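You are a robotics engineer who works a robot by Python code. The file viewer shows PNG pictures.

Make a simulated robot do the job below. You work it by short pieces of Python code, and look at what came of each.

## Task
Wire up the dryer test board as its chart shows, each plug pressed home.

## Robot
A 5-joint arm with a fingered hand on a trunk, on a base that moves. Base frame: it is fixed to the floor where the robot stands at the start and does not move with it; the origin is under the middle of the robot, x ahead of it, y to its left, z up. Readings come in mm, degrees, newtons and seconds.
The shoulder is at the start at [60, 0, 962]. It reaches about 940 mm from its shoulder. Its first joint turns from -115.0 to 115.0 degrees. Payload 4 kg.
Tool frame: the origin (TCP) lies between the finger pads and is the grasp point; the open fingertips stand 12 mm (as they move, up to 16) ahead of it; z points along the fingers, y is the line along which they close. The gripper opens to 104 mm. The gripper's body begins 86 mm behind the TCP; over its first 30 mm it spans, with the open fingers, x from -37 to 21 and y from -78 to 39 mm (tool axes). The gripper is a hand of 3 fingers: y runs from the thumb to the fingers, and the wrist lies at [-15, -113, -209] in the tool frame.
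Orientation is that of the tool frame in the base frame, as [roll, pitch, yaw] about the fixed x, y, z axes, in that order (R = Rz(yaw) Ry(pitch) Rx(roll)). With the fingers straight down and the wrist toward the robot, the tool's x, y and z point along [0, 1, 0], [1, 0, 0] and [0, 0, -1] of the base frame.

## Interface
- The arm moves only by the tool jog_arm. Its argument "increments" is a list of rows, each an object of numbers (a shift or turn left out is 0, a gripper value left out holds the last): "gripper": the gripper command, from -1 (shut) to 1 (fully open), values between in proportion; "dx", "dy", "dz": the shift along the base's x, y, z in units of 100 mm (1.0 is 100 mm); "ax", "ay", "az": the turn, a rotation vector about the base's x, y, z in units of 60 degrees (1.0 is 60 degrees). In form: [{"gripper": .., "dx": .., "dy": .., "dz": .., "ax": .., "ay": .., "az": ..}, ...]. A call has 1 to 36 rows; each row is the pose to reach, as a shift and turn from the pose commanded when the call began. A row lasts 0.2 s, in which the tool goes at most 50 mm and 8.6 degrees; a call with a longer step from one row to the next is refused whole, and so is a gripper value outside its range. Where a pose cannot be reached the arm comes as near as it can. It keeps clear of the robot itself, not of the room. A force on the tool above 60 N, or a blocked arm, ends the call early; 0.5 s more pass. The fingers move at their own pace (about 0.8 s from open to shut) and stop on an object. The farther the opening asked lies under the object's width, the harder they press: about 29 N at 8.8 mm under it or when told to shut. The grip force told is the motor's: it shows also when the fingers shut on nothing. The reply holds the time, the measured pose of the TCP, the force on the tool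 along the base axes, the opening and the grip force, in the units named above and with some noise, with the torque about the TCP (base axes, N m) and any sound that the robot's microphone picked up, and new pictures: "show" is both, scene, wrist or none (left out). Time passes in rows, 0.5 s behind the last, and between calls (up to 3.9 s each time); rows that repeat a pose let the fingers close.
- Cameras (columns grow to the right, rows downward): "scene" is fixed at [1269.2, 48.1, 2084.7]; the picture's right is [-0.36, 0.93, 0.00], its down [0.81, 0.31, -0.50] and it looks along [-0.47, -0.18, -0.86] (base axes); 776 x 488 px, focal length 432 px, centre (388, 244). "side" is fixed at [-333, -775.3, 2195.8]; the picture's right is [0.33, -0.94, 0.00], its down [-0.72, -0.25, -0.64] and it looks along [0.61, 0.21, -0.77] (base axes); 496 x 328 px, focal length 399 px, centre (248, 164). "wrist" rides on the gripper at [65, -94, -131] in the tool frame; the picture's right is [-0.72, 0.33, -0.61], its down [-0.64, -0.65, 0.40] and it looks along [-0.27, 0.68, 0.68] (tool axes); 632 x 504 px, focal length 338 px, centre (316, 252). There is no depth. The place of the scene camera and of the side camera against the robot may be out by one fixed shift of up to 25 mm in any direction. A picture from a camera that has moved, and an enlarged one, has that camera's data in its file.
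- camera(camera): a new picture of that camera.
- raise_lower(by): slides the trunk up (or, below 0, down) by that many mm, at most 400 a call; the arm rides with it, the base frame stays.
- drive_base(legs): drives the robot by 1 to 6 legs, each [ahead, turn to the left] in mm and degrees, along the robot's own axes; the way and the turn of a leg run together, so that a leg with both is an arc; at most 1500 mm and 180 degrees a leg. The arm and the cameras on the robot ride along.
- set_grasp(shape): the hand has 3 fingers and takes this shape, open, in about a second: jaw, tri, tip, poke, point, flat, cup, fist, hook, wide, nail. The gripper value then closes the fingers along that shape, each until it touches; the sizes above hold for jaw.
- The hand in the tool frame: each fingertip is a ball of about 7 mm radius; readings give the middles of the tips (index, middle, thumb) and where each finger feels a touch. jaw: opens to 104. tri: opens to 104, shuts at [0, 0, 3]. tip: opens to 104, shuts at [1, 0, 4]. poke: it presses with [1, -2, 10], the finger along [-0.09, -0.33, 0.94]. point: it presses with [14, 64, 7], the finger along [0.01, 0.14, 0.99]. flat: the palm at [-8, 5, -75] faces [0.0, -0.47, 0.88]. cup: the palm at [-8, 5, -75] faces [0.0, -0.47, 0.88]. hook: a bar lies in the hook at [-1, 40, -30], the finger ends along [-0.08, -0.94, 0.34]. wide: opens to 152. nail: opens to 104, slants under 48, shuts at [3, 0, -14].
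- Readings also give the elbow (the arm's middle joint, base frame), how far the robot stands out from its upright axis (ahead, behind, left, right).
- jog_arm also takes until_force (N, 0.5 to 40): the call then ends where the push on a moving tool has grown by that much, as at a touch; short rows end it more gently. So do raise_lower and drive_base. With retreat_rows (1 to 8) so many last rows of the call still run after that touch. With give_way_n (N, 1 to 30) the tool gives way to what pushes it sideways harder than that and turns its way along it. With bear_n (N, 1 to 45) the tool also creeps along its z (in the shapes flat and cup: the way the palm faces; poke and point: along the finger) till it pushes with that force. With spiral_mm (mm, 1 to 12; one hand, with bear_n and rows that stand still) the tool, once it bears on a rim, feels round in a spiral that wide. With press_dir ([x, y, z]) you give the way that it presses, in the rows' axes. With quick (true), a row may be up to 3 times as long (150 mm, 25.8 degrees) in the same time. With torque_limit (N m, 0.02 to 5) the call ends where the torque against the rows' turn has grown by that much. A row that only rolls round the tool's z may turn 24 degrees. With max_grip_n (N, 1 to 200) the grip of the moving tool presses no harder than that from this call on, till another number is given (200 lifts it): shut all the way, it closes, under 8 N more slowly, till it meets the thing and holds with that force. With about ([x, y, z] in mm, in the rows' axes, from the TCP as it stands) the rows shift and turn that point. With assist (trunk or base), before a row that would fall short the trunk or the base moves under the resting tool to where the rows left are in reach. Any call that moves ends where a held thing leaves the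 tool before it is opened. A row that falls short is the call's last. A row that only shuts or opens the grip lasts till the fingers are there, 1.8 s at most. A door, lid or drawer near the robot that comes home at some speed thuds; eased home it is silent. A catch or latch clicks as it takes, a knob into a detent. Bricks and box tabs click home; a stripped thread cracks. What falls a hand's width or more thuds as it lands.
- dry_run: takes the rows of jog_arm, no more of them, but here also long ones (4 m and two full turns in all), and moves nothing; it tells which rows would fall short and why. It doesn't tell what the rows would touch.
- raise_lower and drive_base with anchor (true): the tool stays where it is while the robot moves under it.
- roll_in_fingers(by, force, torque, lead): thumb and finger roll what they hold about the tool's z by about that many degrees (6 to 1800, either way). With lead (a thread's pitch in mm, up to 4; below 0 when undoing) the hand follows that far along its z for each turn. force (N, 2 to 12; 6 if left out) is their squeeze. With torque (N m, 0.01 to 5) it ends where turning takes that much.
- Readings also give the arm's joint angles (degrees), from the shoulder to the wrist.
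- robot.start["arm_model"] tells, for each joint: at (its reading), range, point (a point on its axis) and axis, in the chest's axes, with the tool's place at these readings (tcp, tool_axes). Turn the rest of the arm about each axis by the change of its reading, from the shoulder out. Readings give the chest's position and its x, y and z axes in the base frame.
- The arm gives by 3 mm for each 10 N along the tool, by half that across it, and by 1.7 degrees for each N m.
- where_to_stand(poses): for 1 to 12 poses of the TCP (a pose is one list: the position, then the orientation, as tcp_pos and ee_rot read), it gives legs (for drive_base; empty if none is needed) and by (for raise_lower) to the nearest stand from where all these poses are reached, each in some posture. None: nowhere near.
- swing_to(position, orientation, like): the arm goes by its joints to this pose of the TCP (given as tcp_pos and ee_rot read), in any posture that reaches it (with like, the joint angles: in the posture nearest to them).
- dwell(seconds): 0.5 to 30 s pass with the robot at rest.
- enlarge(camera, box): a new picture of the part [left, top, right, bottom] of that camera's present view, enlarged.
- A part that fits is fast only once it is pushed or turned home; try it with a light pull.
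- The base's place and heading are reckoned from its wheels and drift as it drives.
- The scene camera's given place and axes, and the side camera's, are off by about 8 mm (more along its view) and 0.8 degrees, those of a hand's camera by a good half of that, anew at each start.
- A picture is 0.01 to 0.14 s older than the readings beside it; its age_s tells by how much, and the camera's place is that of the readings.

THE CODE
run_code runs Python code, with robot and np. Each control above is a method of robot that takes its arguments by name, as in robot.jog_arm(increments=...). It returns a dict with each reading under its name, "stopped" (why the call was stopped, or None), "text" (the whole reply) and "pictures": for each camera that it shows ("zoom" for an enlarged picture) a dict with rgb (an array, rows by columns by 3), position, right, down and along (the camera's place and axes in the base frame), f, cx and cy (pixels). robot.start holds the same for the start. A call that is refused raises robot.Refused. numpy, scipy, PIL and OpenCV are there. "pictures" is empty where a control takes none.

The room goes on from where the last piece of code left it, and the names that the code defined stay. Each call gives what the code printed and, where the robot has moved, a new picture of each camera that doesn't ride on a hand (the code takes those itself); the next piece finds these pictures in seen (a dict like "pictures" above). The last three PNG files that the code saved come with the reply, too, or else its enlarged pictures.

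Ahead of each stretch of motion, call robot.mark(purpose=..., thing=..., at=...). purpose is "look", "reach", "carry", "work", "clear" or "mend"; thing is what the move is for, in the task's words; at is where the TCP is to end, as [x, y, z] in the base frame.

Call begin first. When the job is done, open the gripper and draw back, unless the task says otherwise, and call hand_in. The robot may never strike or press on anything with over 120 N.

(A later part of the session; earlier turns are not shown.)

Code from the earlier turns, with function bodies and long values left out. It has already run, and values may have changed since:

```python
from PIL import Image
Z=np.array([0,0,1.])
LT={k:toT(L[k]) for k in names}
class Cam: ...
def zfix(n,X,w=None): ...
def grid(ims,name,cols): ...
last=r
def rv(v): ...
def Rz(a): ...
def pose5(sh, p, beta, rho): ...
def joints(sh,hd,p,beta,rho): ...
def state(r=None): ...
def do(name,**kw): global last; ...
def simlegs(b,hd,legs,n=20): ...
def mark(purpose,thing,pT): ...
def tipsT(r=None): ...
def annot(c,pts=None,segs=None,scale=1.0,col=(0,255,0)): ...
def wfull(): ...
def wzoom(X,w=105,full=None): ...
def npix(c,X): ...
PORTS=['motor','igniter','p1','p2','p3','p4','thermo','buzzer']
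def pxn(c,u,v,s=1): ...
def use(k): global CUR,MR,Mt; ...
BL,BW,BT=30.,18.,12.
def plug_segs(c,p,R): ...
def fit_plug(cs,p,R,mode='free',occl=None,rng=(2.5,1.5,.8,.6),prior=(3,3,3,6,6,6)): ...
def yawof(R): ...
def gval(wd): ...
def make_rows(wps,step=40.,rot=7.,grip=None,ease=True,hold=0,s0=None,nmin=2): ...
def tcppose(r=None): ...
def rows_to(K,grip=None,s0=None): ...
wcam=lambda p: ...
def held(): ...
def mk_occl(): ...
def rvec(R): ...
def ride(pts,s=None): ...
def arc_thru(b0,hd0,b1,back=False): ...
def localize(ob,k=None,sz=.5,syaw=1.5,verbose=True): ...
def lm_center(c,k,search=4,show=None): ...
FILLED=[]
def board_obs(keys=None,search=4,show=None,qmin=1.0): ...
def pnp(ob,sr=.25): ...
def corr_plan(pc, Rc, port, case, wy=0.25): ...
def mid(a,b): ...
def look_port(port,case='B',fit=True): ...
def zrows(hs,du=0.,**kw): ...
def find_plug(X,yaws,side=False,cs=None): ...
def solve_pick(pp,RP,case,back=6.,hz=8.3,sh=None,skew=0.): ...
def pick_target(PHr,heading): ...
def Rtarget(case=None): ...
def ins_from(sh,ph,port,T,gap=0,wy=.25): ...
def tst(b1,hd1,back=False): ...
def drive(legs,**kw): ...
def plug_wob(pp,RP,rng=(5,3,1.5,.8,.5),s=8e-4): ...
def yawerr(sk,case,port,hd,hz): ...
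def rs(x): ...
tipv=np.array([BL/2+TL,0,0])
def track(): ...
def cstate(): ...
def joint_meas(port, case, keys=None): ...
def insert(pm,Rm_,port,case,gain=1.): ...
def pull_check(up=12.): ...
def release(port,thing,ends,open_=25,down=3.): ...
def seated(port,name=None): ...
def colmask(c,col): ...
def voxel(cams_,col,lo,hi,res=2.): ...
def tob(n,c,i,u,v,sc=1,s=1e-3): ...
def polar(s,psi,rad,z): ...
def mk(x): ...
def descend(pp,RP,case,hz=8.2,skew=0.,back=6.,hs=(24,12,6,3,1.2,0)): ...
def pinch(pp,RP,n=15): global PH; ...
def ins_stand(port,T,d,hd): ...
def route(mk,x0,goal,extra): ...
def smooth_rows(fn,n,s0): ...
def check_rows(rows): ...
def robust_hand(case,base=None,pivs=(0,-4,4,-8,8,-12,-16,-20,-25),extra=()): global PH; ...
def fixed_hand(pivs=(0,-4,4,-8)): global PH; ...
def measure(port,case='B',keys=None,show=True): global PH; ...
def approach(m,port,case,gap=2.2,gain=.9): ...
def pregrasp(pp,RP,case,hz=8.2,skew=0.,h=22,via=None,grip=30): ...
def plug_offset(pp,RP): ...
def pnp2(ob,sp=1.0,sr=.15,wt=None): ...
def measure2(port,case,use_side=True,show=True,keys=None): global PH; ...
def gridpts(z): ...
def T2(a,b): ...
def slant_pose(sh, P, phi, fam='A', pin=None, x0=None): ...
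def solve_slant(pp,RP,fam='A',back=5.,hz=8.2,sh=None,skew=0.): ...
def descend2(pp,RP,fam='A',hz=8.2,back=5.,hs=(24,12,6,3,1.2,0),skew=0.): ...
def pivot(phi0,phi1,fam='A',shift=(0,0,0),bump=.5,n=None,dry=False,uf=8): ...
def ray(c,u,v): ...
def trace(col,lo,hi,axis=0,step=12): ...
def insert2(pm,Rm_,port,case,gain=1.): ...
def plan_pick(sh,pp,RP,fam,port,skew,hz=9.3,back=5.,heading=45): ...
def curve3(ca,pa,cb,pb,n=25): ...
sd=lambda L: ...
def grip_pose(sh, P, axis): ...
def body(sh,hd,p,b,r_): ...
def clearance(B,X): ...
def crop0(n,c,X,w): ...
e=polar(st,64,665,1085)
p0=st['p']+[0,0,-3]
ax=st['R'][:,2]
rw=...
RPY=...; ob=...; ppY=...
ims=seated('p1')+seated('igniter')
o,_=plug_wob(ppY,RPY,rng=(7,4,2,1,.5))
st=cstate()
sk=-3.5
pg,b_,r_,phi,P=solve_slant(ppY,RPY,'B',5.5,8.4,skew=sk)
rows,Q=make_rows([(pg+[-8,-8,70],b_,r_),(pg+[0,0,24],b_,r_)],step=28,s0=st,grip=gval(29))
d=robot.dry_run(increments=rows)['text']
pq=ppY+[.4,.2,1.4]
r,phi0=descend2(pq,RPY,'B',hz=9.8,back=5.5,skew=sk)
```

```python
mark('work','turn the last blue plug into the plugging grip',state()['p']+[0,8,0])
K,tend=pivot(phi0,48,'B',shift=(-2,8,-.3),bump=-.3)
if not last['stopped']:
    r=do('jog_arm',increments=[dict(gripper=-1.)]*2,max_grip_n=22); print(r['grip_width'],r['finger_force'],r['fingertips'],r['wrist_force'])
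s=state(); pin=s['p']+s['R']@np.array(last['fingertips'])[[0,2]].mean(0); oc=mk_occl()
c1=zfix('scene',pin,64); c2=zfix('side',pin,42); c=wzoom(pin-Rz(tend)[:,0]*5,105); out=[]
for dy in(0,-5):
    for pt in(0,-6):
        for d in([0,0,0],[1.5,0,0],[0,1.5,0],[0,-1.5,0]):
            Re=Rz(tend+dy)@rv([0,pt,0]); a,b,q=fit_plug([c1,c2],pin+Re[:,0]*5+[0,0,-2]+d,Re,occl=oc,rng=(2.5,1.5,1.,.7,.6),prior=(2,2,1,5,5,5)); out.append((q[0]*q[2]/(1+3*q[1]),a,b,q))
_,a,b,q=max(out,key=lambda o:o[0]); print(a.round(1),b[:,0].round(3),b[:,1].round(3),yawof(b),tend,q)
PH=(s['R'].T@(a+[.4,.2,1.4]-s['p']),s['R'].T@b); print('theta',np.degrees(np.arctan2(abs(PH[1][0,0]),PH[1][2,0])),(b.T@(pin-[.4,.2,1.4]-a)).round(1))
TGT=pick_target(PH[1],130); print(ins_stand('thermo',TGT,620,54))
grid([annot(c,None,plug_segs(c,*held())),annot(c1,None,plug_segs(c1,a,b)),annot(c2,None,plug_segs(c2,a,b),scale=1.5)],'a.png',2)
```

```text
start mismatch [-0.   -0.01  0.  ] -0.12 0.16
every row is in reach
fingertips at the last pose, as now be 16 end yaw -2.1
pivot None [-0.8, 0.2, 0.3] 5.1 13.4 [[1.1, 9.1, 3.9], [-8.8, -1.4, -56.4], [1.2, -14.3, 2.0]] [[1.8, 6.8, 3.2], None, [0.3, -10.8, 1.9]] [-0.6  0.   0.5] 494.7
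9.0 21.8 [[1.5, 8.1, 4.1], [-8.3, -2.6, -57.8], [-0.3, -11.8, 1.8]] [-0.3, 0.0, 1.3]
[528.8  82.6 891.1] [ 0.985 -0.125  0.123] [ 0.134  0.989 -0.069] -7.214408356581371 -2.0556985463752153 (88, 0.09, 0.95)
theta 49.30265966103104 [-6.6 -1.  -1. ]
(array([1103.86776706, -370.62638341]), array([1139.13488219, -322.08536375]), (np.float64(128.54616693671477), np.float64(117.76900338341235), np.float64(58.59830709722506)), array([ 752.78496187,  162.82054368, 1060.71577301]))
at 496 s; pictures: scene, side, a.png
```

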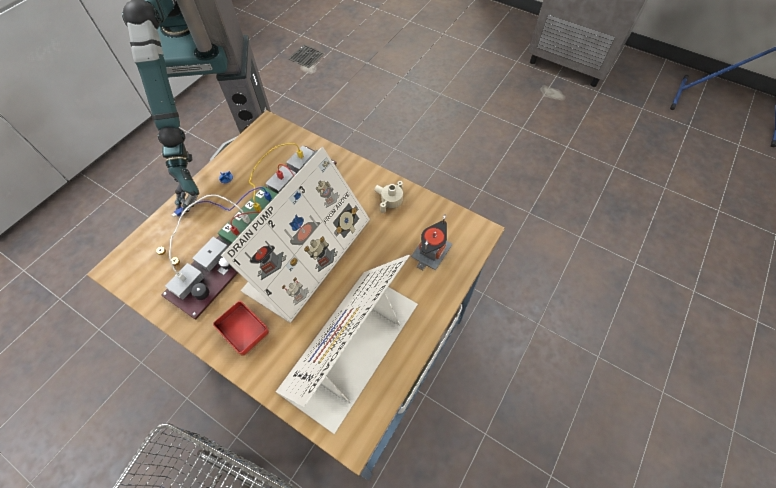

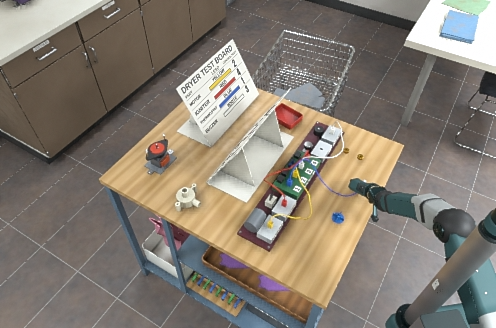

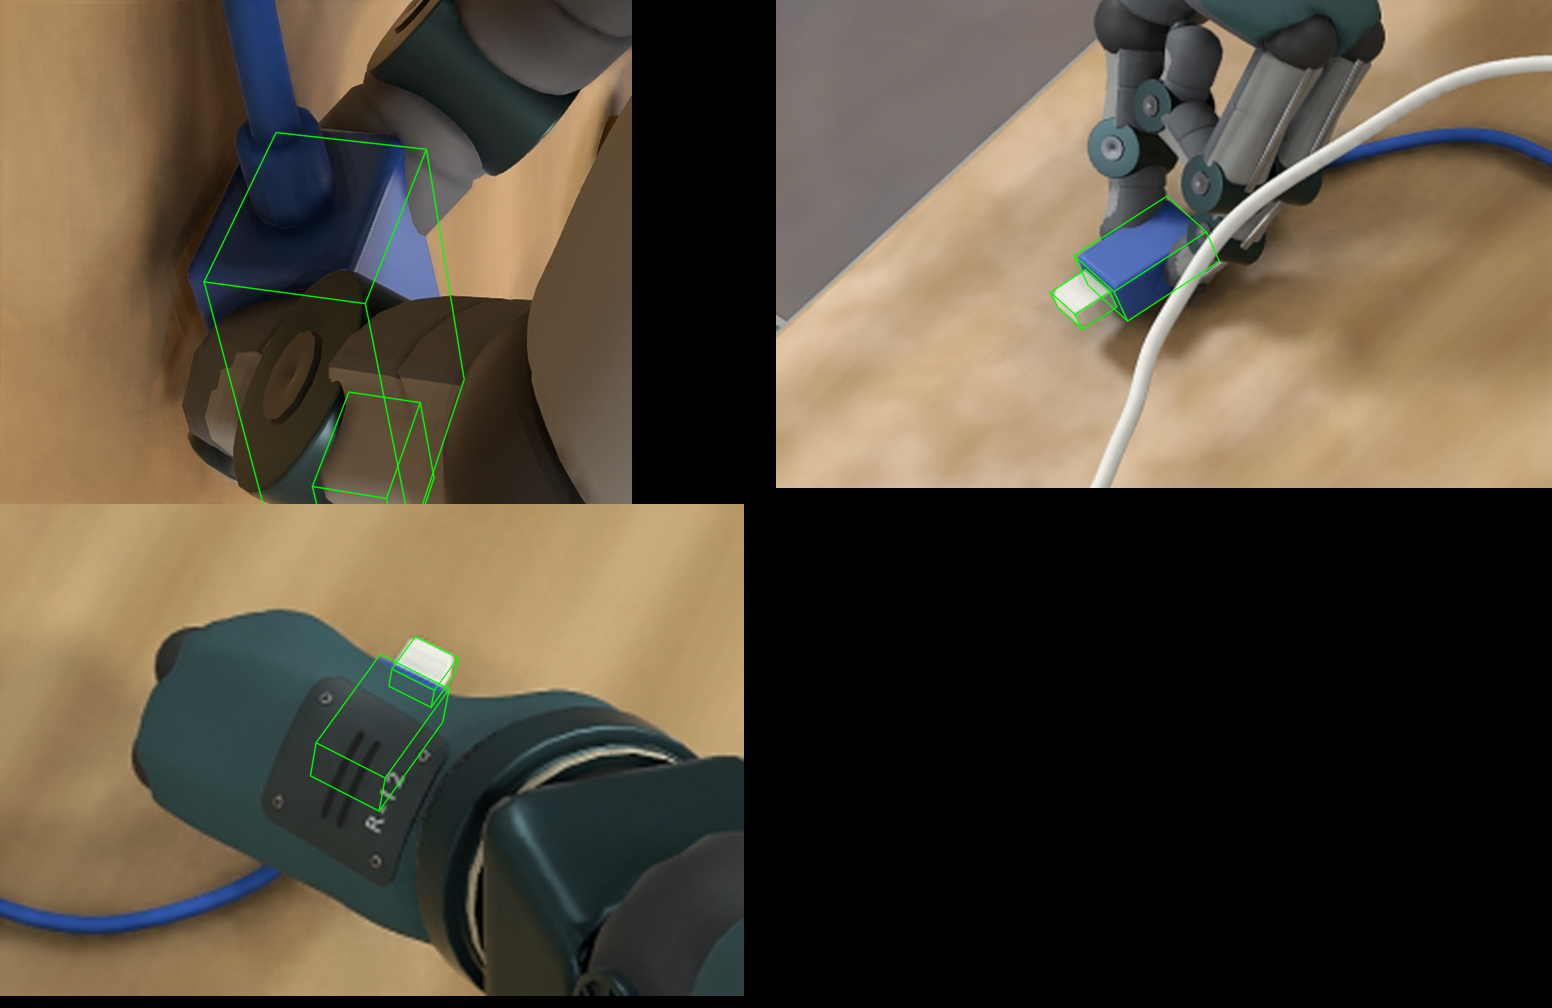

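```python
st=cstate()
wps=[(st['p']+[0,0,50],st['beta'],st['rho']),(np.array([522,80,1020.]),134,-5),(np.array([522,84,1090.]),118,58)]
rows,Q=make_rows(wps,step=24,rot=7,s0=st); d=robot.dry_run(increments=rows)['text']; print(len(rows),d[:100])
if d.startswith('every'):
    mark('carry','blue plug to the thermostat port',LT['thermo']+[0,0,45])
    r=do('jog_arm',increments=rows); print(r['stopped'],r['wrist_force'],r['finger_force'],state()['p'].round())
    pe,Re=held(); PH=(PH[0]+PH[1]@[-1.,0,-1.5],PH[1]); ims=fixed_hand(pivs=(0,-4,4))
    TGT=pick_target(PH[1],130); print(ins_stand('thermo',TGT,620,54))
    z1=zfix('scene',[480,200,1000],170)
    grid(ims+[z1.rgb],'a.png',2)
```

```text
23 every row is in reach
fingertips at the last pose, as now bent (base frame): [[732.0, -946.0, 1088.0
None [-0.5, -0.5, -0.2] 21.7 [ 522.   84. 1091.]
fixed fit: shift [0.7 0.9 0.7] turn [ 0.3 -4.5  1.6] (178, 0.06, 0.98)
theta 53.7 pinch in plug [-5.6 -1.9  1.6]
(array([1137.35643185, -349.44221333]), array([1172.62354699, -300.90119367]), (np.float64(131.10809806175132), np.float64(116.12896869320575), np.float64(63.62062878271608)), array([ 764.98486431,  166.25049945, 1049.70173621]))
at 501 s; pictures: scene, side, a.png
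```

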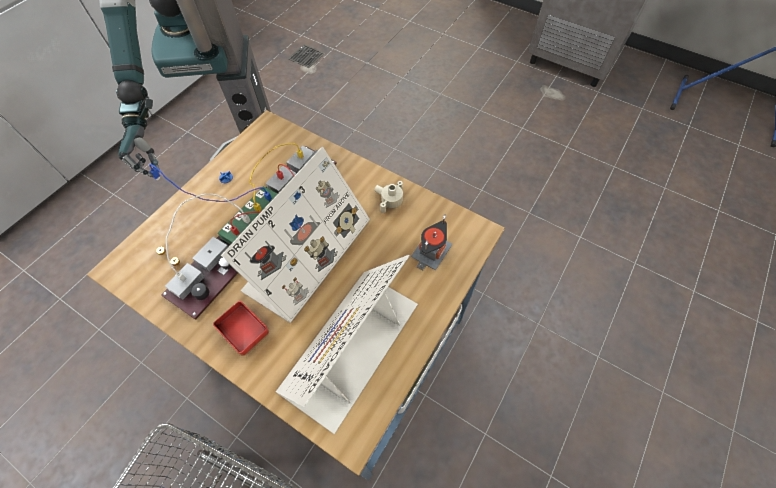

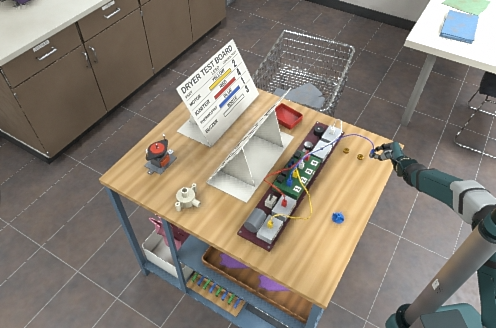

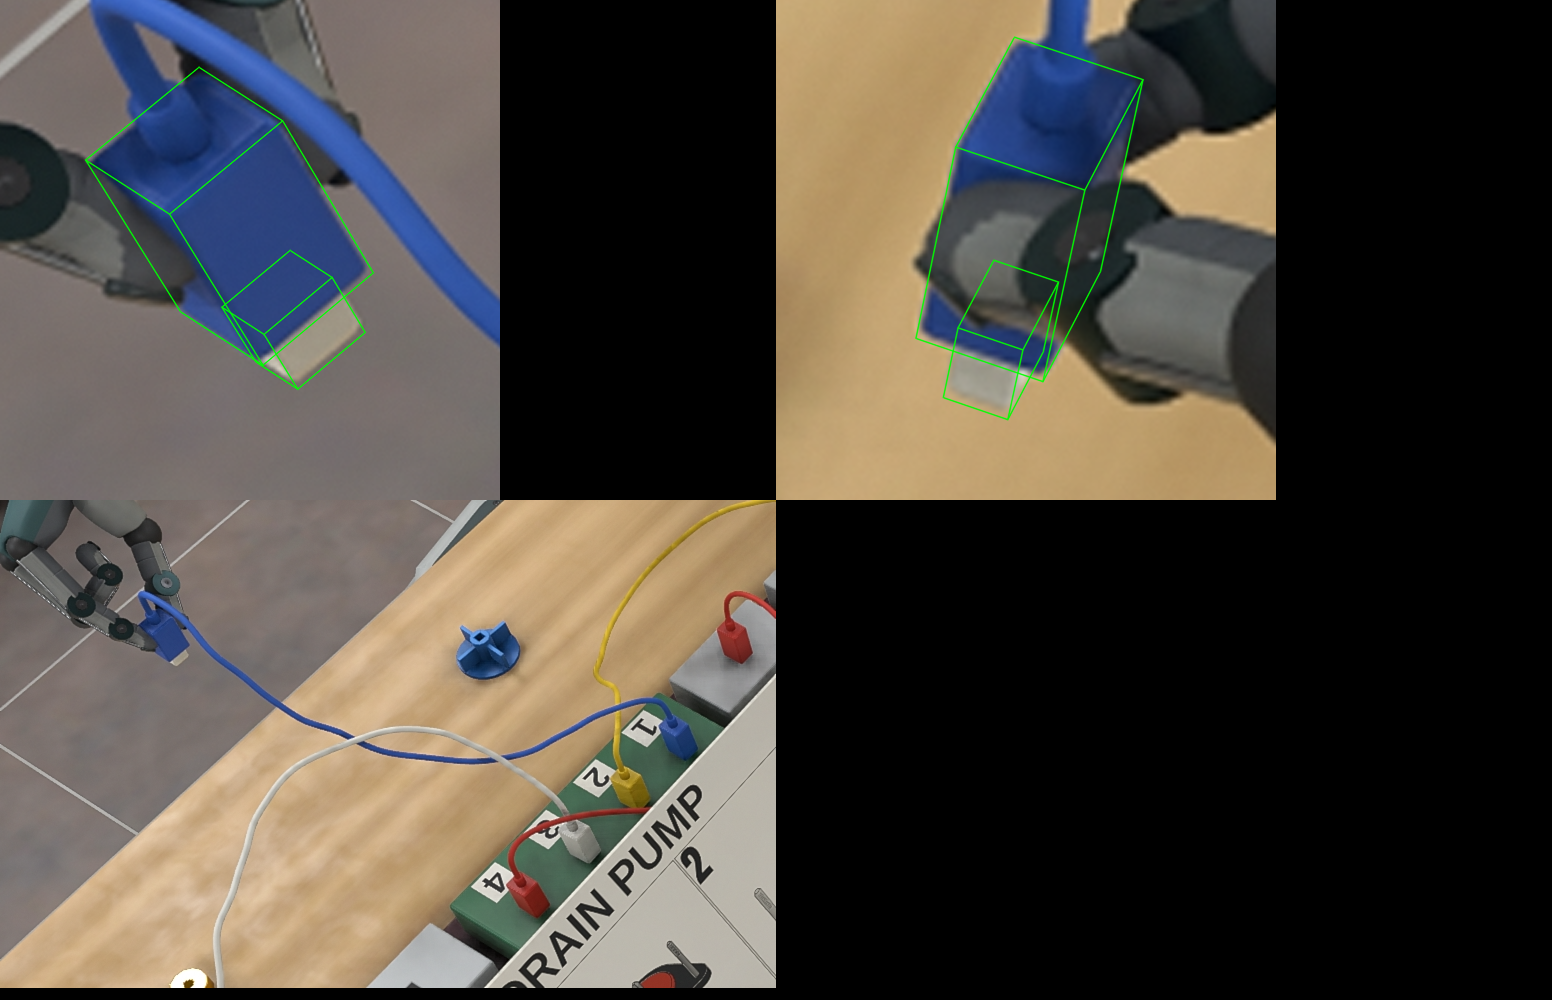

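```python
s=state(); legs=arc_thru(s['base'],s['hd'],[1143,-343]); pts=simlegs(s['base'],s['hd'],legs); print(ride(pts)[::4].round().tolist())
r=drive(legs)
ob=board_obs(search=14); w=wfull(); cw=wcam(w)
z1=zfix('scene',[540,220,1000],170)
grid([annot(cw,np.array([LT[k] for k in PORTS])),z1.rgb],'a.png',2)
```

```text
[[526.0, 84.0], [540.0, 90.0], [551.0, 100.0], [558.0, 113.0], [560.0, 128.0]]
legs [[1412.6, 103.6]] min clearance 426.0 end [1143. -343.   53.]
stopped None cut leg 1 heard None base [1129. -336.] 54.5 tcp [ 532.  133. 1091.] t 507.8
   l1 [-7.8 -6. ] 0.8;
at 508 s; pictures: scene, side, a.png
```

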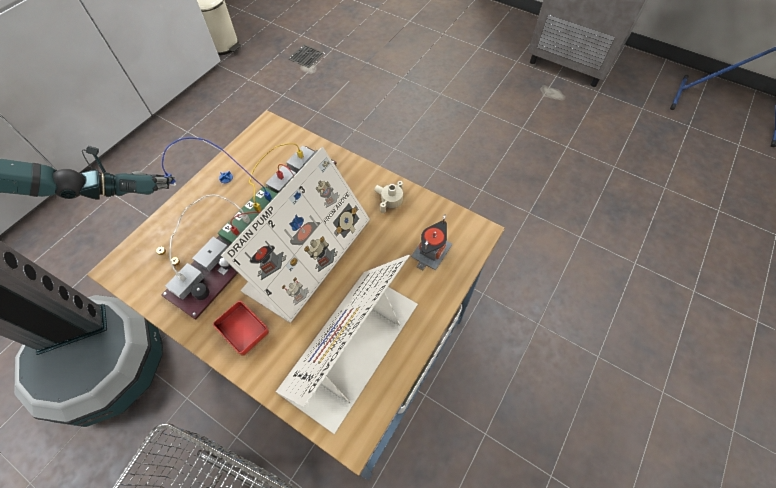

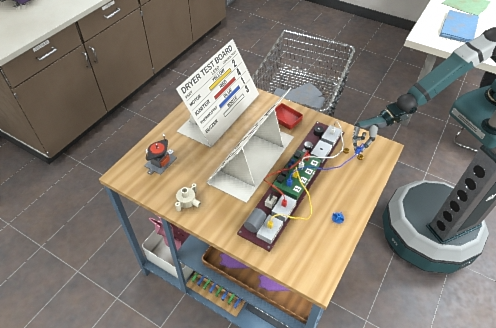

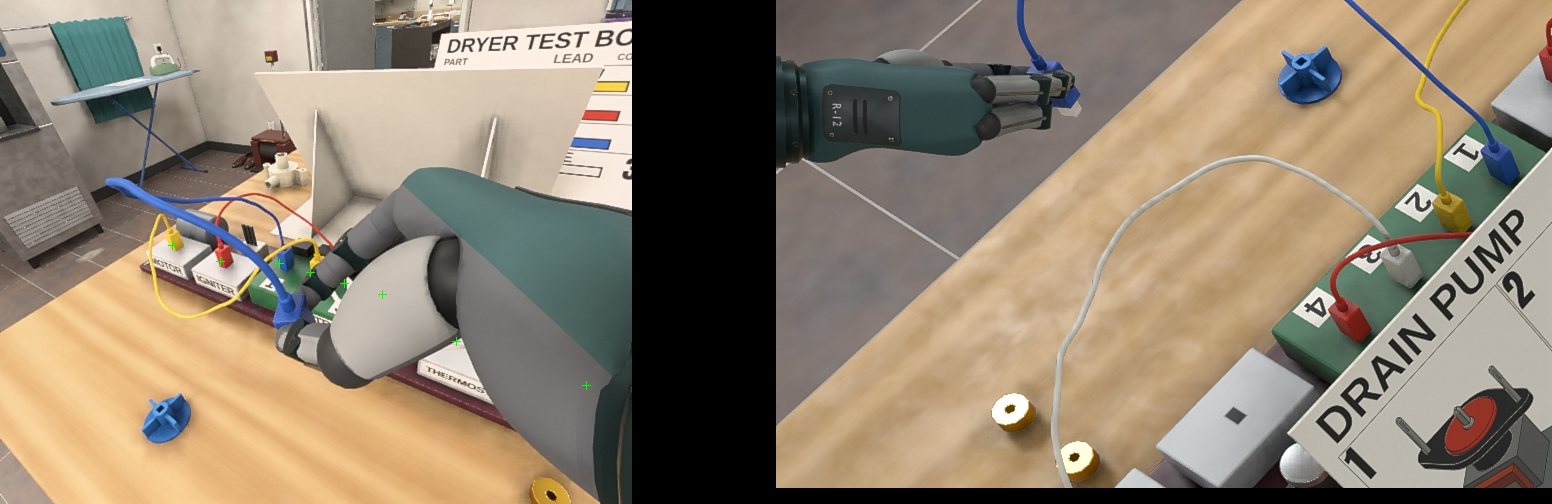

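```python
s=state(); oc=None; pe,Re=held()
c1=zfix('scene',pe+[8,6,-5],64); c2=zfix('side',pe+[8,6,-5],42)
grid([annot(c1,tipsT()[[0,2]],plug_segs(c1,pe,Re)),annot(c2,tipsT()[[0,2]],plug_segs(c2,pe,Re),scale=1.5)],'a.png',2)
RS=np.stack([-Z,[0,1.,0],[1.,0,0]],1); ob=[]; ims=[]
for k in('motor','igniter','p1'):
    X=LT[k]+[0,0,BL/2]; c=wzoom(X,105); out=[]
    for d in([0,0,0],[-5,-4,0],[-8,-6,0],[-8,0,0],[0,-6,0],[-11,-9,0]):
        a,b,q=fit_plug([c],X+d,RS,rng=(4,2.5,1.5,.8),prior=(6,6,2,2,2,2)); out.append((q[0]*q[2]/(1+5*q[1]),a,b,q))
    _,a,b,q=max(out,key=lambda o:o[0]); print(k,(a-X).round(1),q); ims.append(annot(c,None,plug_segs(c,a,b)))
    ob.append(dict(cam='wrist',X=X,pose=tcppose(),stand=CUR,n=npix(c,a),s=1e-3))
grid(ims,'b.png',3)
```

```text
motor [ 27.2 -10.5  12.3] (102, 0.05, 0.93)
igniter [ -9.6 -12.1  -0.1] (46, 0.02, 0.83)
p1 [-13.   -3.6   0.2] (53, 0.08, 0.87)
at 509 s; pictures: a.png, b.png
```

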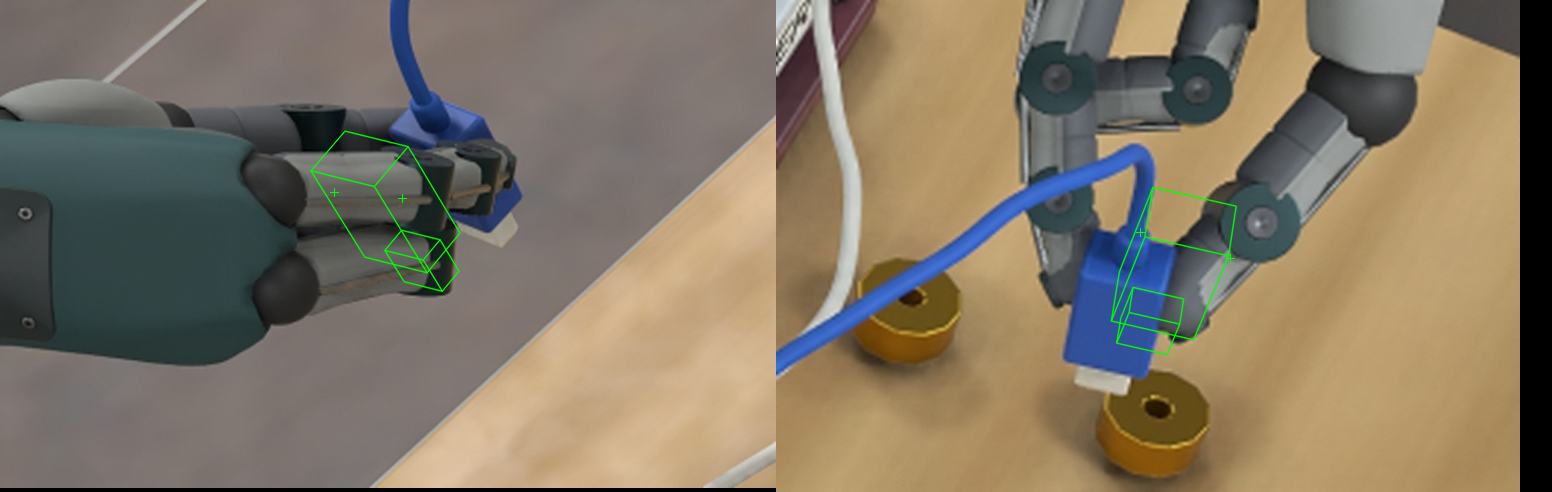

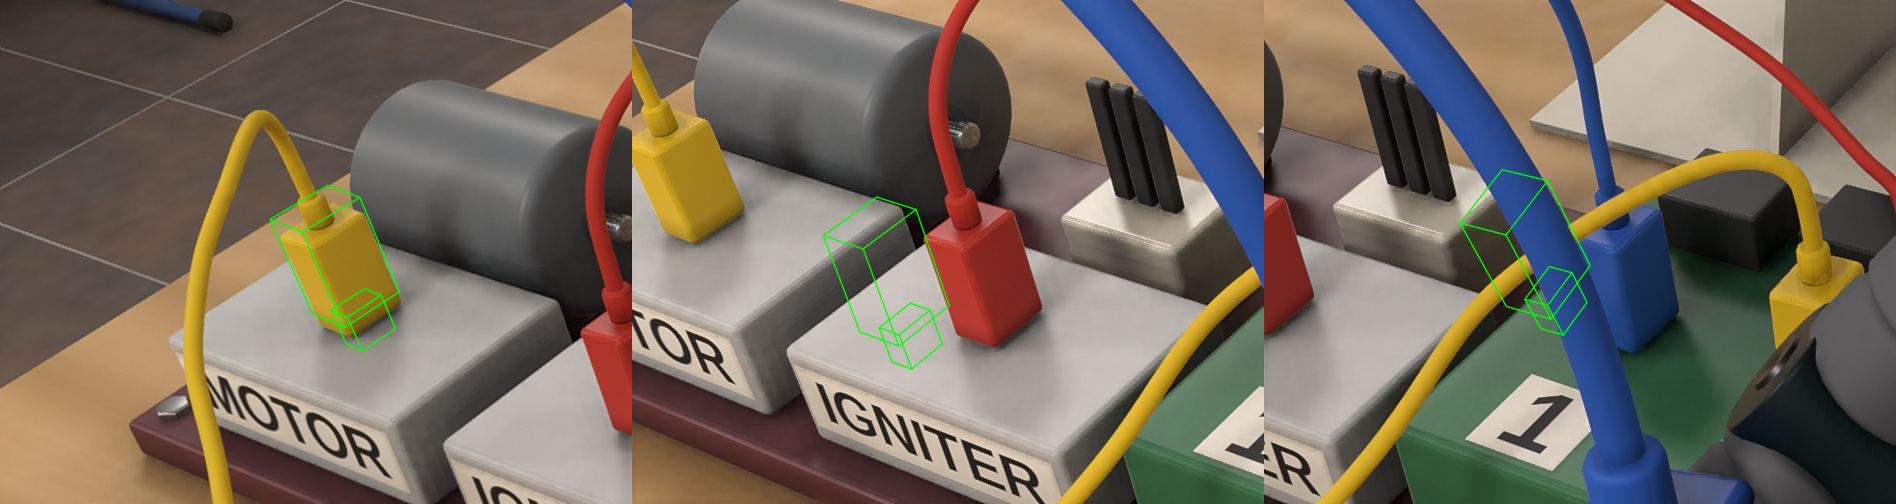

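```python
ob=[]
for k,(u,v) in {'motor':(341,270),'igniter':(353,275),'p1':(364,278)}.items():
    X=LT[k]+[0,0,BL/2]; c=wzoom(X,105); ob.append(dict(cam='wrist',X=X,pose=tcppose(),stand=CUR,n=pxn(c,u,v,1),s=2e-3))
ob+=[dict(cam='scene',tool=PH[0],pose=tcppose(),stand=CUR,n=pxn(c1,458,168,1),s=1e-3),dict(cam='side',tool=PH[0],pose=tcppose(),stand=CUR,n=pxn(c2,344/1.5,303/1.5,1),s=1e-3)]
localize(ob)
ob2=[]
for k in('motor','igniter'):
    X=LT[k]+[0,0,BL/2]; c=wzoom(X,105); a,b,q=fit_plug([c],X,RS,rng=(3,2,1.2,.8),prior=(4,4,2,2,2,2)); print(k,(a-X).round(1),q); ob2.append(dict(cam='wrist',X=X,pose=tcppose(),stand=CUR,n=npix(c,a),s=8e-4))
ob2+=board_obs(['l1'],search=5)
localize(ob2+ob[3:])
ims=fixed_hand(pivs=(0,-4,4)); grid(ims,'a.png',2)
st=cstate(); TGT=pick_target(PH[1],130); p_,b_,r_,e=ins_from(st['sh'],PH,'thermo',TGT,gap=12); print(st['sh'].round(),p_.round(1),b_,r_,e.round(1),joints(st['sh'],st['hd'],p_,b_,r_)[:2])
```

```text
stand 21 [-1.337e+01  5.250e+01  5.000e-02  5.410e+00] sd [0.7  0.68 0.41 0.22] [('wrist', [0.5, 0.3]), ('wrist', [0.1, 0.5]), ('wrist', [-0.5, -0.6]), ('scene', [-0.1, 0.3]), ('side', [-0.2, 0.6])]
motor [ 5.2 -2.9  3.7] (133, 0.03, 0.98)
igniter [ 3.7 -2.7  4. ] (132, 0.04, 0.99)
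   l1 [ 0.  -0.2] 2.4;
stand 21 [-13.17  52.6   -0.12   5.46] sd [0.44 0.46 0.36 0.13] [('wrist', [0.4, 0.4]), ('wrist', [0.1, 1.6]), ('l1', [-0.3, -1.0]), ('scene', [-0.1, 0.6]), ('side', [-0.3, 0.5])]
fixed fit: shift [-0.9 -0.2  1.6] turn [ 6.   1.3 -6.2] (186, 0.1, 0.96)
theta 52.6 pinch in plug [-2.5 -1.4  3.2]
[1149. -279. 1162.] [598.6 298.6 965.6] 112.47584477616635 57.88939525168018 [ 0.1 -0.1 -3.8] (array([-76.22393216,  60.5265857 ,  76.75219156, -24.80293249,
        57.88939525]), np.float64(590.5289934534528))
at 509 s; pictures: a.png
```

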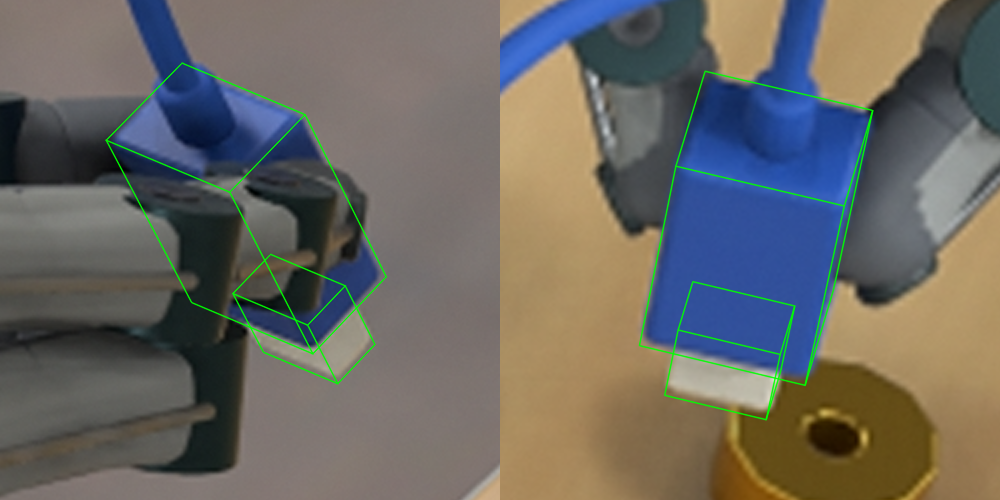

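```python
print(last['fingertips'],last['touch'],last['finger_force'],last['grip_width']); print(PH[0].round(1),PH[1].round(3))
pe,Re=held(); s=state(); c=wzoom(pe+Re@[-10,0,0],105); oc=mk_occl()
c1=zfix('scene',pe,64); c2=zfix('side',pe,42); tp=tipsT()
tc=np.array([last['touch'][0],last['touch'][2]])@s['R'].T+s['p']; print('touch in plug',((tc-pe)@Re).round(1),((tp[[0,2]]-pe)@Re).round(1))
grid([annot(c,None,plug_segs(c,pe,Re)),annot(c1,tp[[0,2]],None,scale=2)[240:740,450:1050],annot(c2,tp[[0,2]],None,scale=3)[240:740,450:1050]],'a.png',3)
```

```text
[[1.5, 8.1, 3.4], [-8.5, -2.7, -60.5], [-1.6, -11.5, 2.4]] [[2.5, 7.5, 4.2], None, [-2.7, -9.8, 2.1]] 22.7 8.8
[-0.3 -0.6  7. ] [[-0.784 -0.143 -0.605]
 [-0.161  0.987 -0.024]
 [ 0.6    0.078 -0.796]]
touch in plug [[-5.2  7.4  0.4]
 [ 0.4 -9.1  5.6]] [[ -5.    8.1   1.6]
 [ -0.  -10.9   4.7]]
at 509 s; pictures: a.png
```

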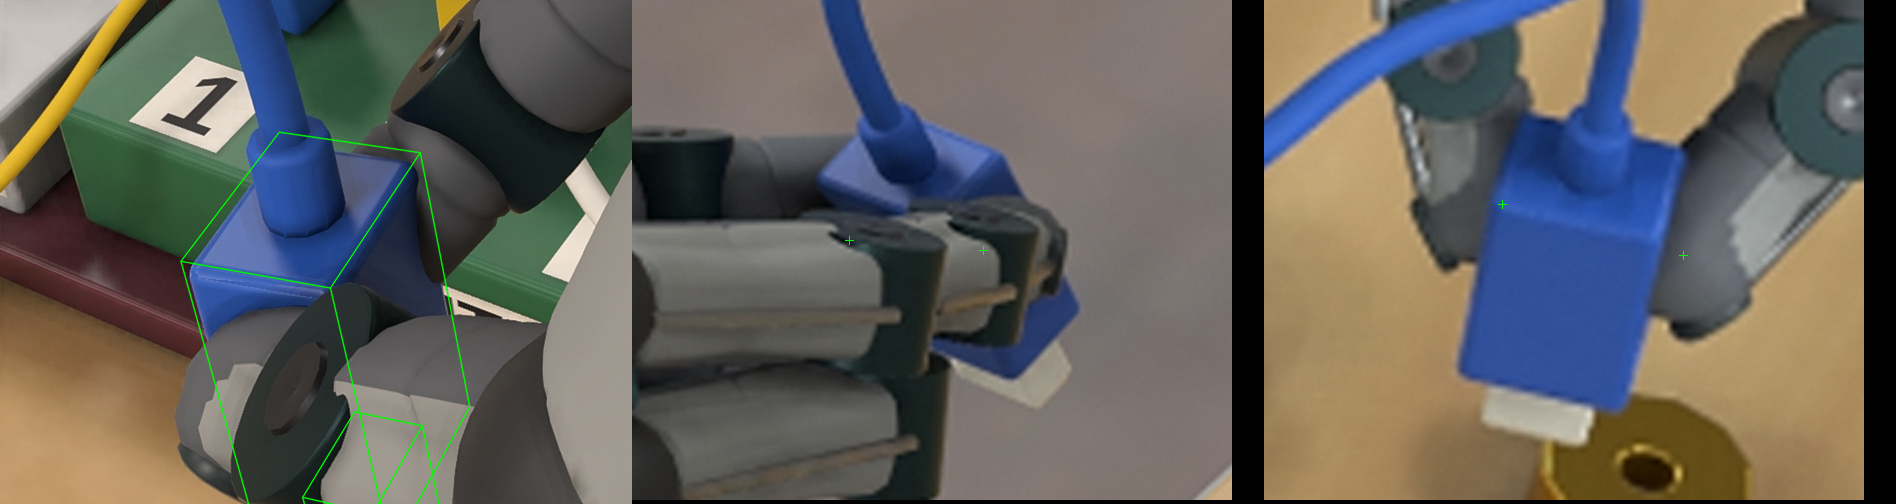

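```python
Rf=pose5(st['sh'],p_,b_,r_)[0]; pf=p_-[0,0,26]
for nm,X in(('buzzer relief',[703,299,961]),('buzzer corner',[696,308,953]),('buzzer corner2',[696,290,953]),('buzzer can',[703,345,930]),('dome',[593,345,935])): print(nm,(Rf.T@(np.array(X)-pf)).round())
print('caps',clearance(body(st['sh'],st['hd'],pf,b_,r_),np.array([[703,299,961.],[696,308,953],[696,290,953],[710,290,953]])).round())
wps=[(np.array([560,235,1100.]),b_+2,r_),(p_+[0,4,95],b_,r_),(p_+[0,3,40],b_,r_),(p_,b_,r_)]
rows,Q=make_rows(wps,step=20,rot=7,s0=st); d=robot.dry_run(increments=rows)['text']; print(len(rows),d[:100])
if d.startswith('every') and (Rf.T@(np.array([703,299,961])-pf))[0]<-38:
    r=do('jog_arm',increments=rows); print(r['stopped'],(state()['p']-p_).round(1),r['wrist_force'],r['finger_force'],r['fingertips'],r.get('touch'))
    m,mf,mw=measure2('thermo','B')
    z1=zfix('scene',[620,260,970],150); z2=zfix('side',[620,260,970],110)
    grid([z1.rgb,annot(z2,scale=1.5)],'b.png',2)
```

```text
buzzer relief [-47.   8. -95.]
buzzer corner [-50.  15. -84.]
buzzer corner2 [-48.  -2. -86.]
buzzer can [-76.  48. -70.]
dome [-5. 45. 13.]
caps [ 83.  64.  46.  76.  74.  56.  43.  50.  32.   1. 138. 119. 115. 115.]
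17 every row is in reach
fingertips at the last pose, as now bent (base frame): [[871.0, -764.0, 966.0]
None [-0.1 -0.2 -0.5] [-0.4, 0.3, 0.4] 22.2 [[0.6, 7.0, 4.5], [-8.5, -2.7, -60.5], [-2.2, -13.2, 2.1]] [[1.0, 7.5, 3.7], None, [-1.7, -10.6, 2.0]]
   l2 [ 3.7 -1.8] 3.84;   l3 [ 3.1 -1.8] 3.61;   l4 [ 2.6 -2.1] 3.58;
pnp [-0.58  0.65  1.61  0.    0.05  0.01] res 0.7
wrist: tip-port [ 2.11 -0.97 13.15] [  0.51  -0.9  -18.94] (25, 0.17, 0.8)
fixed: tip-port [-3.38  1.74 16.59] [ 7.67 -4.02  3.02] (126, 0.1, 0.93)
all:   tip-port [ 2.34  6.5  10.39] [12.6  -3.6   7.01] (236, 0.07, 0.94)
in hand: shift [3.36 0.52 1.79] turn [-10.79  -3.03  12.77]
at 514 s; pictures: scene, side, a.png, b.png
```

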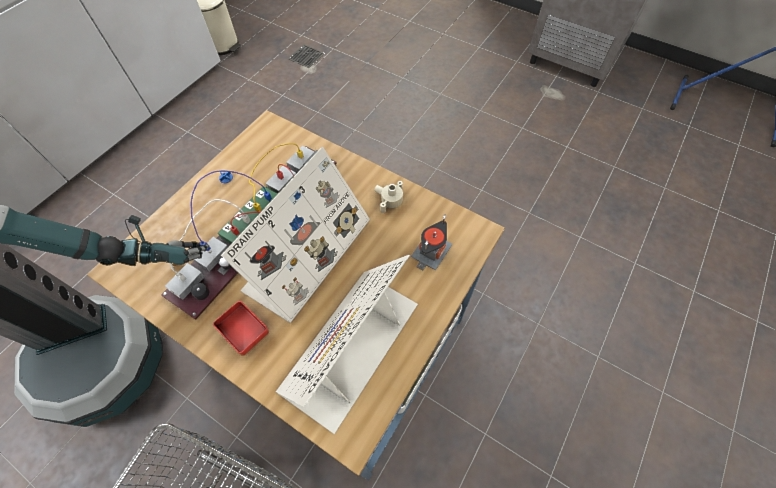

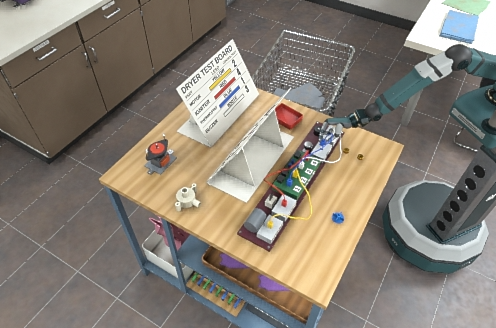

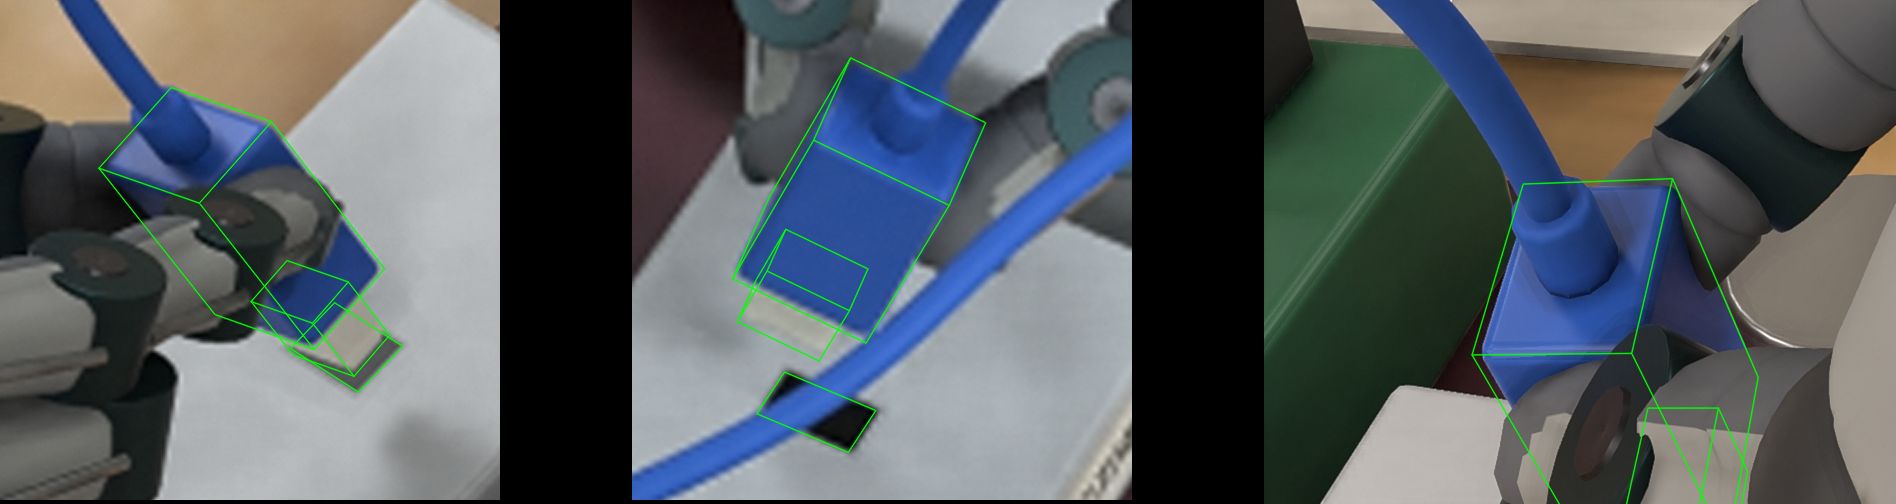

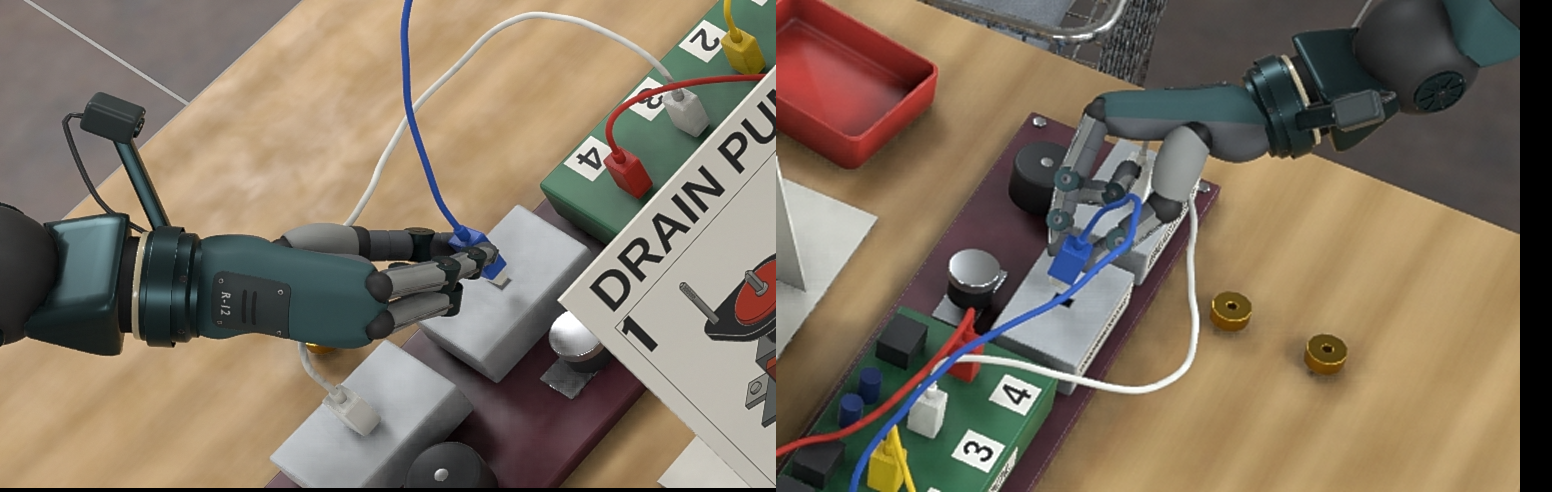

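```python
s=state(); oc=mk_occl(); c1=zfix('scene',m[0]-[0,0,12],64); c2=zfix('side',m[0]-[0,0,12],42)
a,b,q=fit_plug([c1,c2],m[0],m[1],occl=oc,rng=(1.5,1,.7,.6),prior=(2,2,2,4,4,4)); print((a+b@tipv-LT['thermo']).round(2),rvec(b@TGT.T).round(1),q)
tp=tipsT(); tc=np.array([last['touch'][0],last['touch'][2]])@s['R'].T+s['p']; print('touch in plug',((tc-a)@b).round(1).tolist(),((tp[[0,2]]-a)@b).round(1).tolist())
for wy in(.01,.3,.6):
    p0_,b_,r_,e=corr_plan(a,b,'thermo','B',wy); Rf=pose5(s['sh'],p0_,b_,r_)[0]; print(wy,(p0_-s['p']).round(1),round(b_,1),round(r_,1),e.round(1),joints(s['sh'],s['hd'],p0_,b_,r_)[1].round(),(Rf.T@(np.array([703,299,961])-p0_+[0,0,7])).round())
print(s['beta'],s['rho'])
pg,bg,rg,Rg=grip_pose(s['sh'],LT['thermo']+[0,0,24],[0,1,0]); print(pg,bg,rg,np.degrees(np.arccos(-Rg[2,2])))
```

```text
[ 2.42  6.38 10.19] [12.6 -3.7  6.4] (199, 0.05, 0.97)
touch in plug [[-4.6, 7.5, 2.0], [-4.6, -10.9, 2.1]] [[-3.9, 7.0, 1.5], [-4.3, -13.5, 1.9]]
0.01 [-0.7  0.3 -9.6] 119.8 70.1 [-0.  0.  1.] 599.0 [-49.  14. -93.]
0.3 [-0.7  0.3 -9.6] 119.8 70.2 [-0.   0.   0.9] 599.0 [-49.  14. -93.]
0.6 [-0.7  0.4 -9.6] 119.8 70.3 [-0.1  0.1  0.9] 599.0 [-49.  14. -93.]
112.64442056998058 57.88469398562991
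[595.92588781 299.51003422 950.25439762] 127.09352037425055 55.26549760504759 40.95843788817457
at 514 s; pictures: 1137_zoom.png, 1138_zoom.png
```

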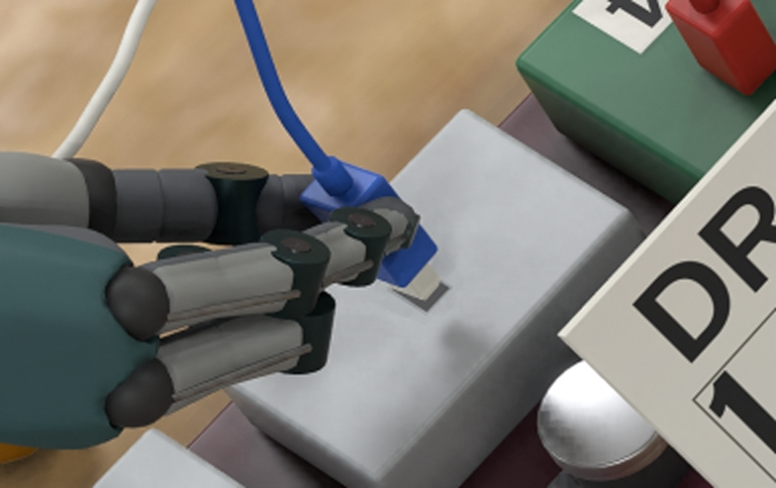

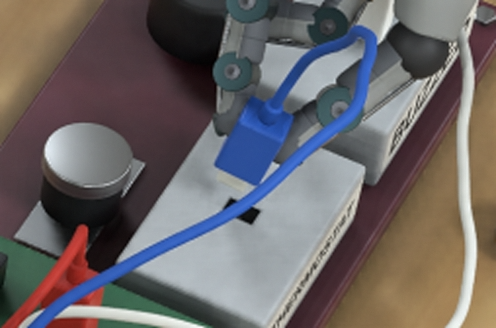

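```python
print(state())
```

```text
{'p': array([598.50816431, 298.41164404, 965.07646573]), 'R': array([[-0.61555104,  0.04089798, -0.78703512],
       [-0.10153702,  0.98621384,  0.13066174],
       [ 0.78152873,  0.16034217, -0.6029123 ]]), 'sh': array([1148.8709121, -278.6223025, 1161.5217137]), 'hd': np.float64(54.74128372398856), 'base': array([1114.23563298, -327.61427414]), 'psi': np.float64(130.92144638716016), 'beta': np.float64(112.64442056998058), 'rho': np.float64(57.88469398562991)}
at 514 s; pictures: none, as the robot has not moved
```

```python
p0_,b_,r_,e=corr_plan(a,b,'thermo','B',.3); st=state(); print(p0_-st['p'],b_,r_,e)
g=st['p'][2]-p0_[2]; gap=3.5
K=[]
for t in [.3,.7,1.0]:
    K.append((st['p']+t*(p0_+[0,0,gap]-st['p']), st['beta']+t*(b_-st['beta']), st['rho']+t*(r_-st['rho'])))
mark('carry','blue plug to the thermostat socket',p0_+[0,0,gap])
r=do('jog_arm',increments=rows_to(K)); print(r['stopped'],r['wrist_force'],r['finger_force'],r['fingertips'])
m,mf,mw=measure2('thermo','B')
```

```text
[-0.72337835  0.34506285 -9.62423807] 119.81462725475969 70.16178336076509 [-0.03329712  0.03902295  0.93730435]
None [0.0, 0.4, 0.1] 21.8 [[0.6, 7.0, 4.5], [-8.5, -2.7, -60.5], [-2.2, -13.2, 2.1]]
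   l2 [ 4.3 -2.1] 3.74;   l3 [ 3.1 -2.3] 3.74;   l4 [ 2.5 -2.6] 3.53;
pnp [-0.23  1.19  2.06  0.01  0.09  0.05] res 0.9
wrist: tip-port [-0.36  0.46  4.28] [ 1.52 -0.1   1.41] (37, 0.03, 1.0)
fixed: tip-port [-0.5  -0.14  4.07] [-0.4   0.43  0.86] (190, 0.08, 0.95)
all:   tip-port [-0.62 -0.19  4.15] [-0.35  0.52  0.39] (232, 0.1, 0.91)
in hand: shift [-0.03  0.26  0.4 ] turn [ 1.32  0.06 -0.87]
at 515 s; pictures: scene, side, a.png
```

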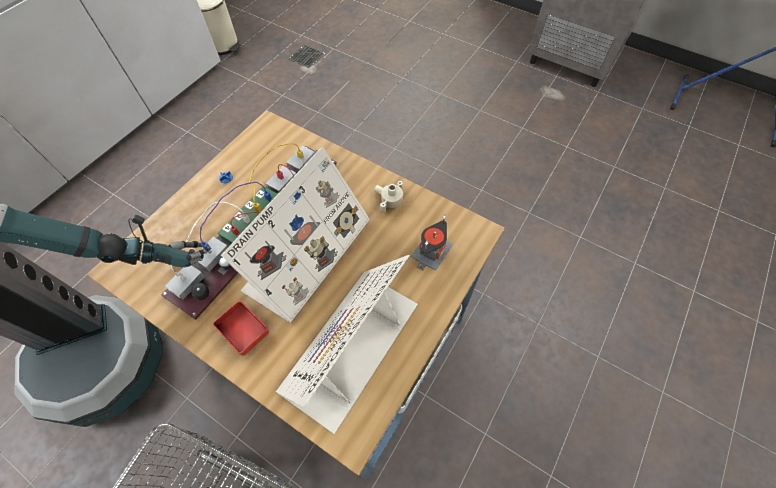

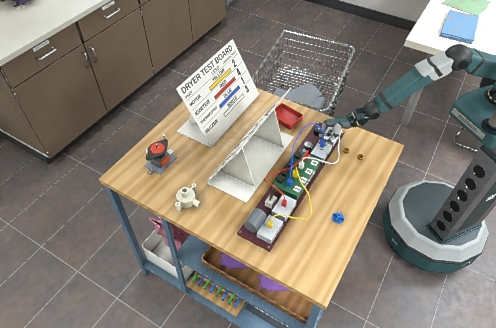

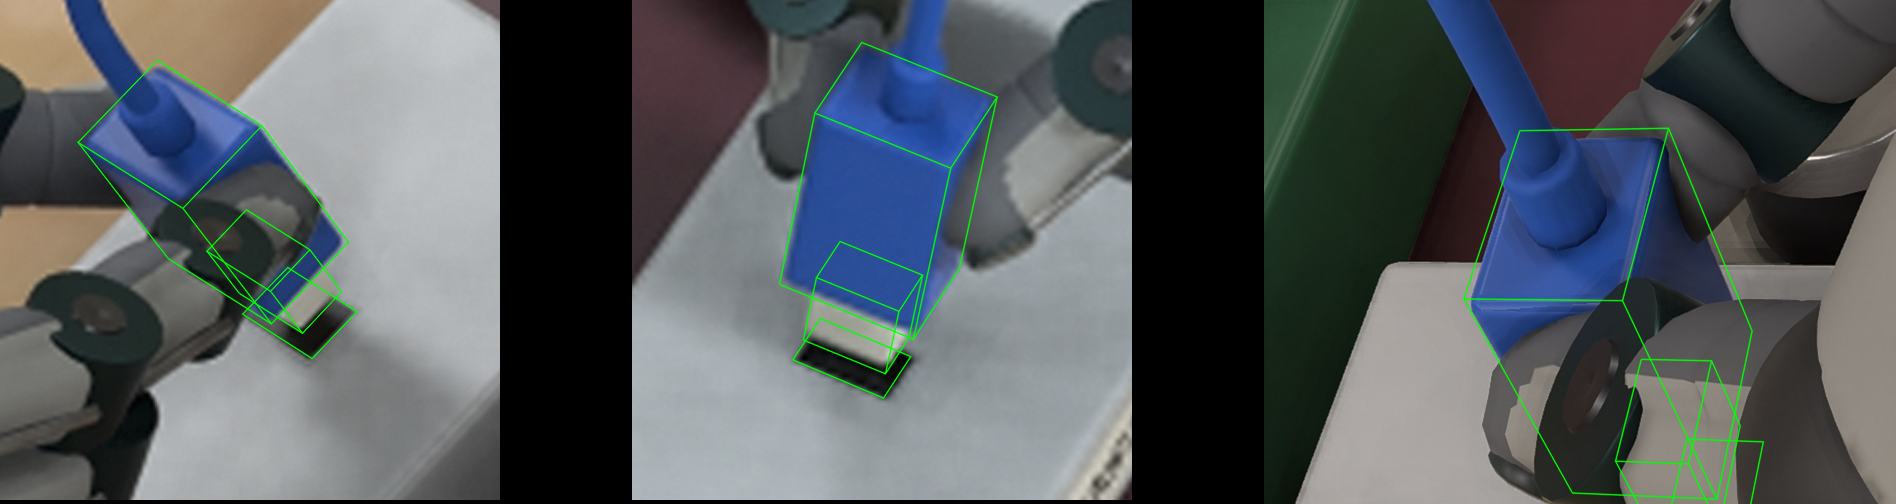

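```python
p0_,b_,r_,e=corr_plan(*mf,'thermo','B',.3)
mark('work','blue plug into the thermostat socket',p0_-[0,0,11])
ok,p0_=insert2(*mf,'thermo','B')
grid(seated('thermo'),'a.png',2)
```

```text
phase 1 None [ 1.8  1.1 -4.1] [ 0.1 -0.4  3.9] None 22.0 [[0.6, 7.0, 4.5], [-8.5, -2.7, -60.5], [-1.6, -13.1, 2.0]]
phase 2 None [  1.    1.7 -12.3] [ 0.9 -1.  17.2] heard snap 22.4 [[0.6, 7.0, 4.5], [-8.5, -2.7, -60.5], [-0.5, -14.0, 2.1]]
thermo tip-port [  0.    -0.95 -11.21] [-1.   0.3 -1.8] (162, 0.05, 0.96)
at 520 s; pictures: scene, side, a.png
```

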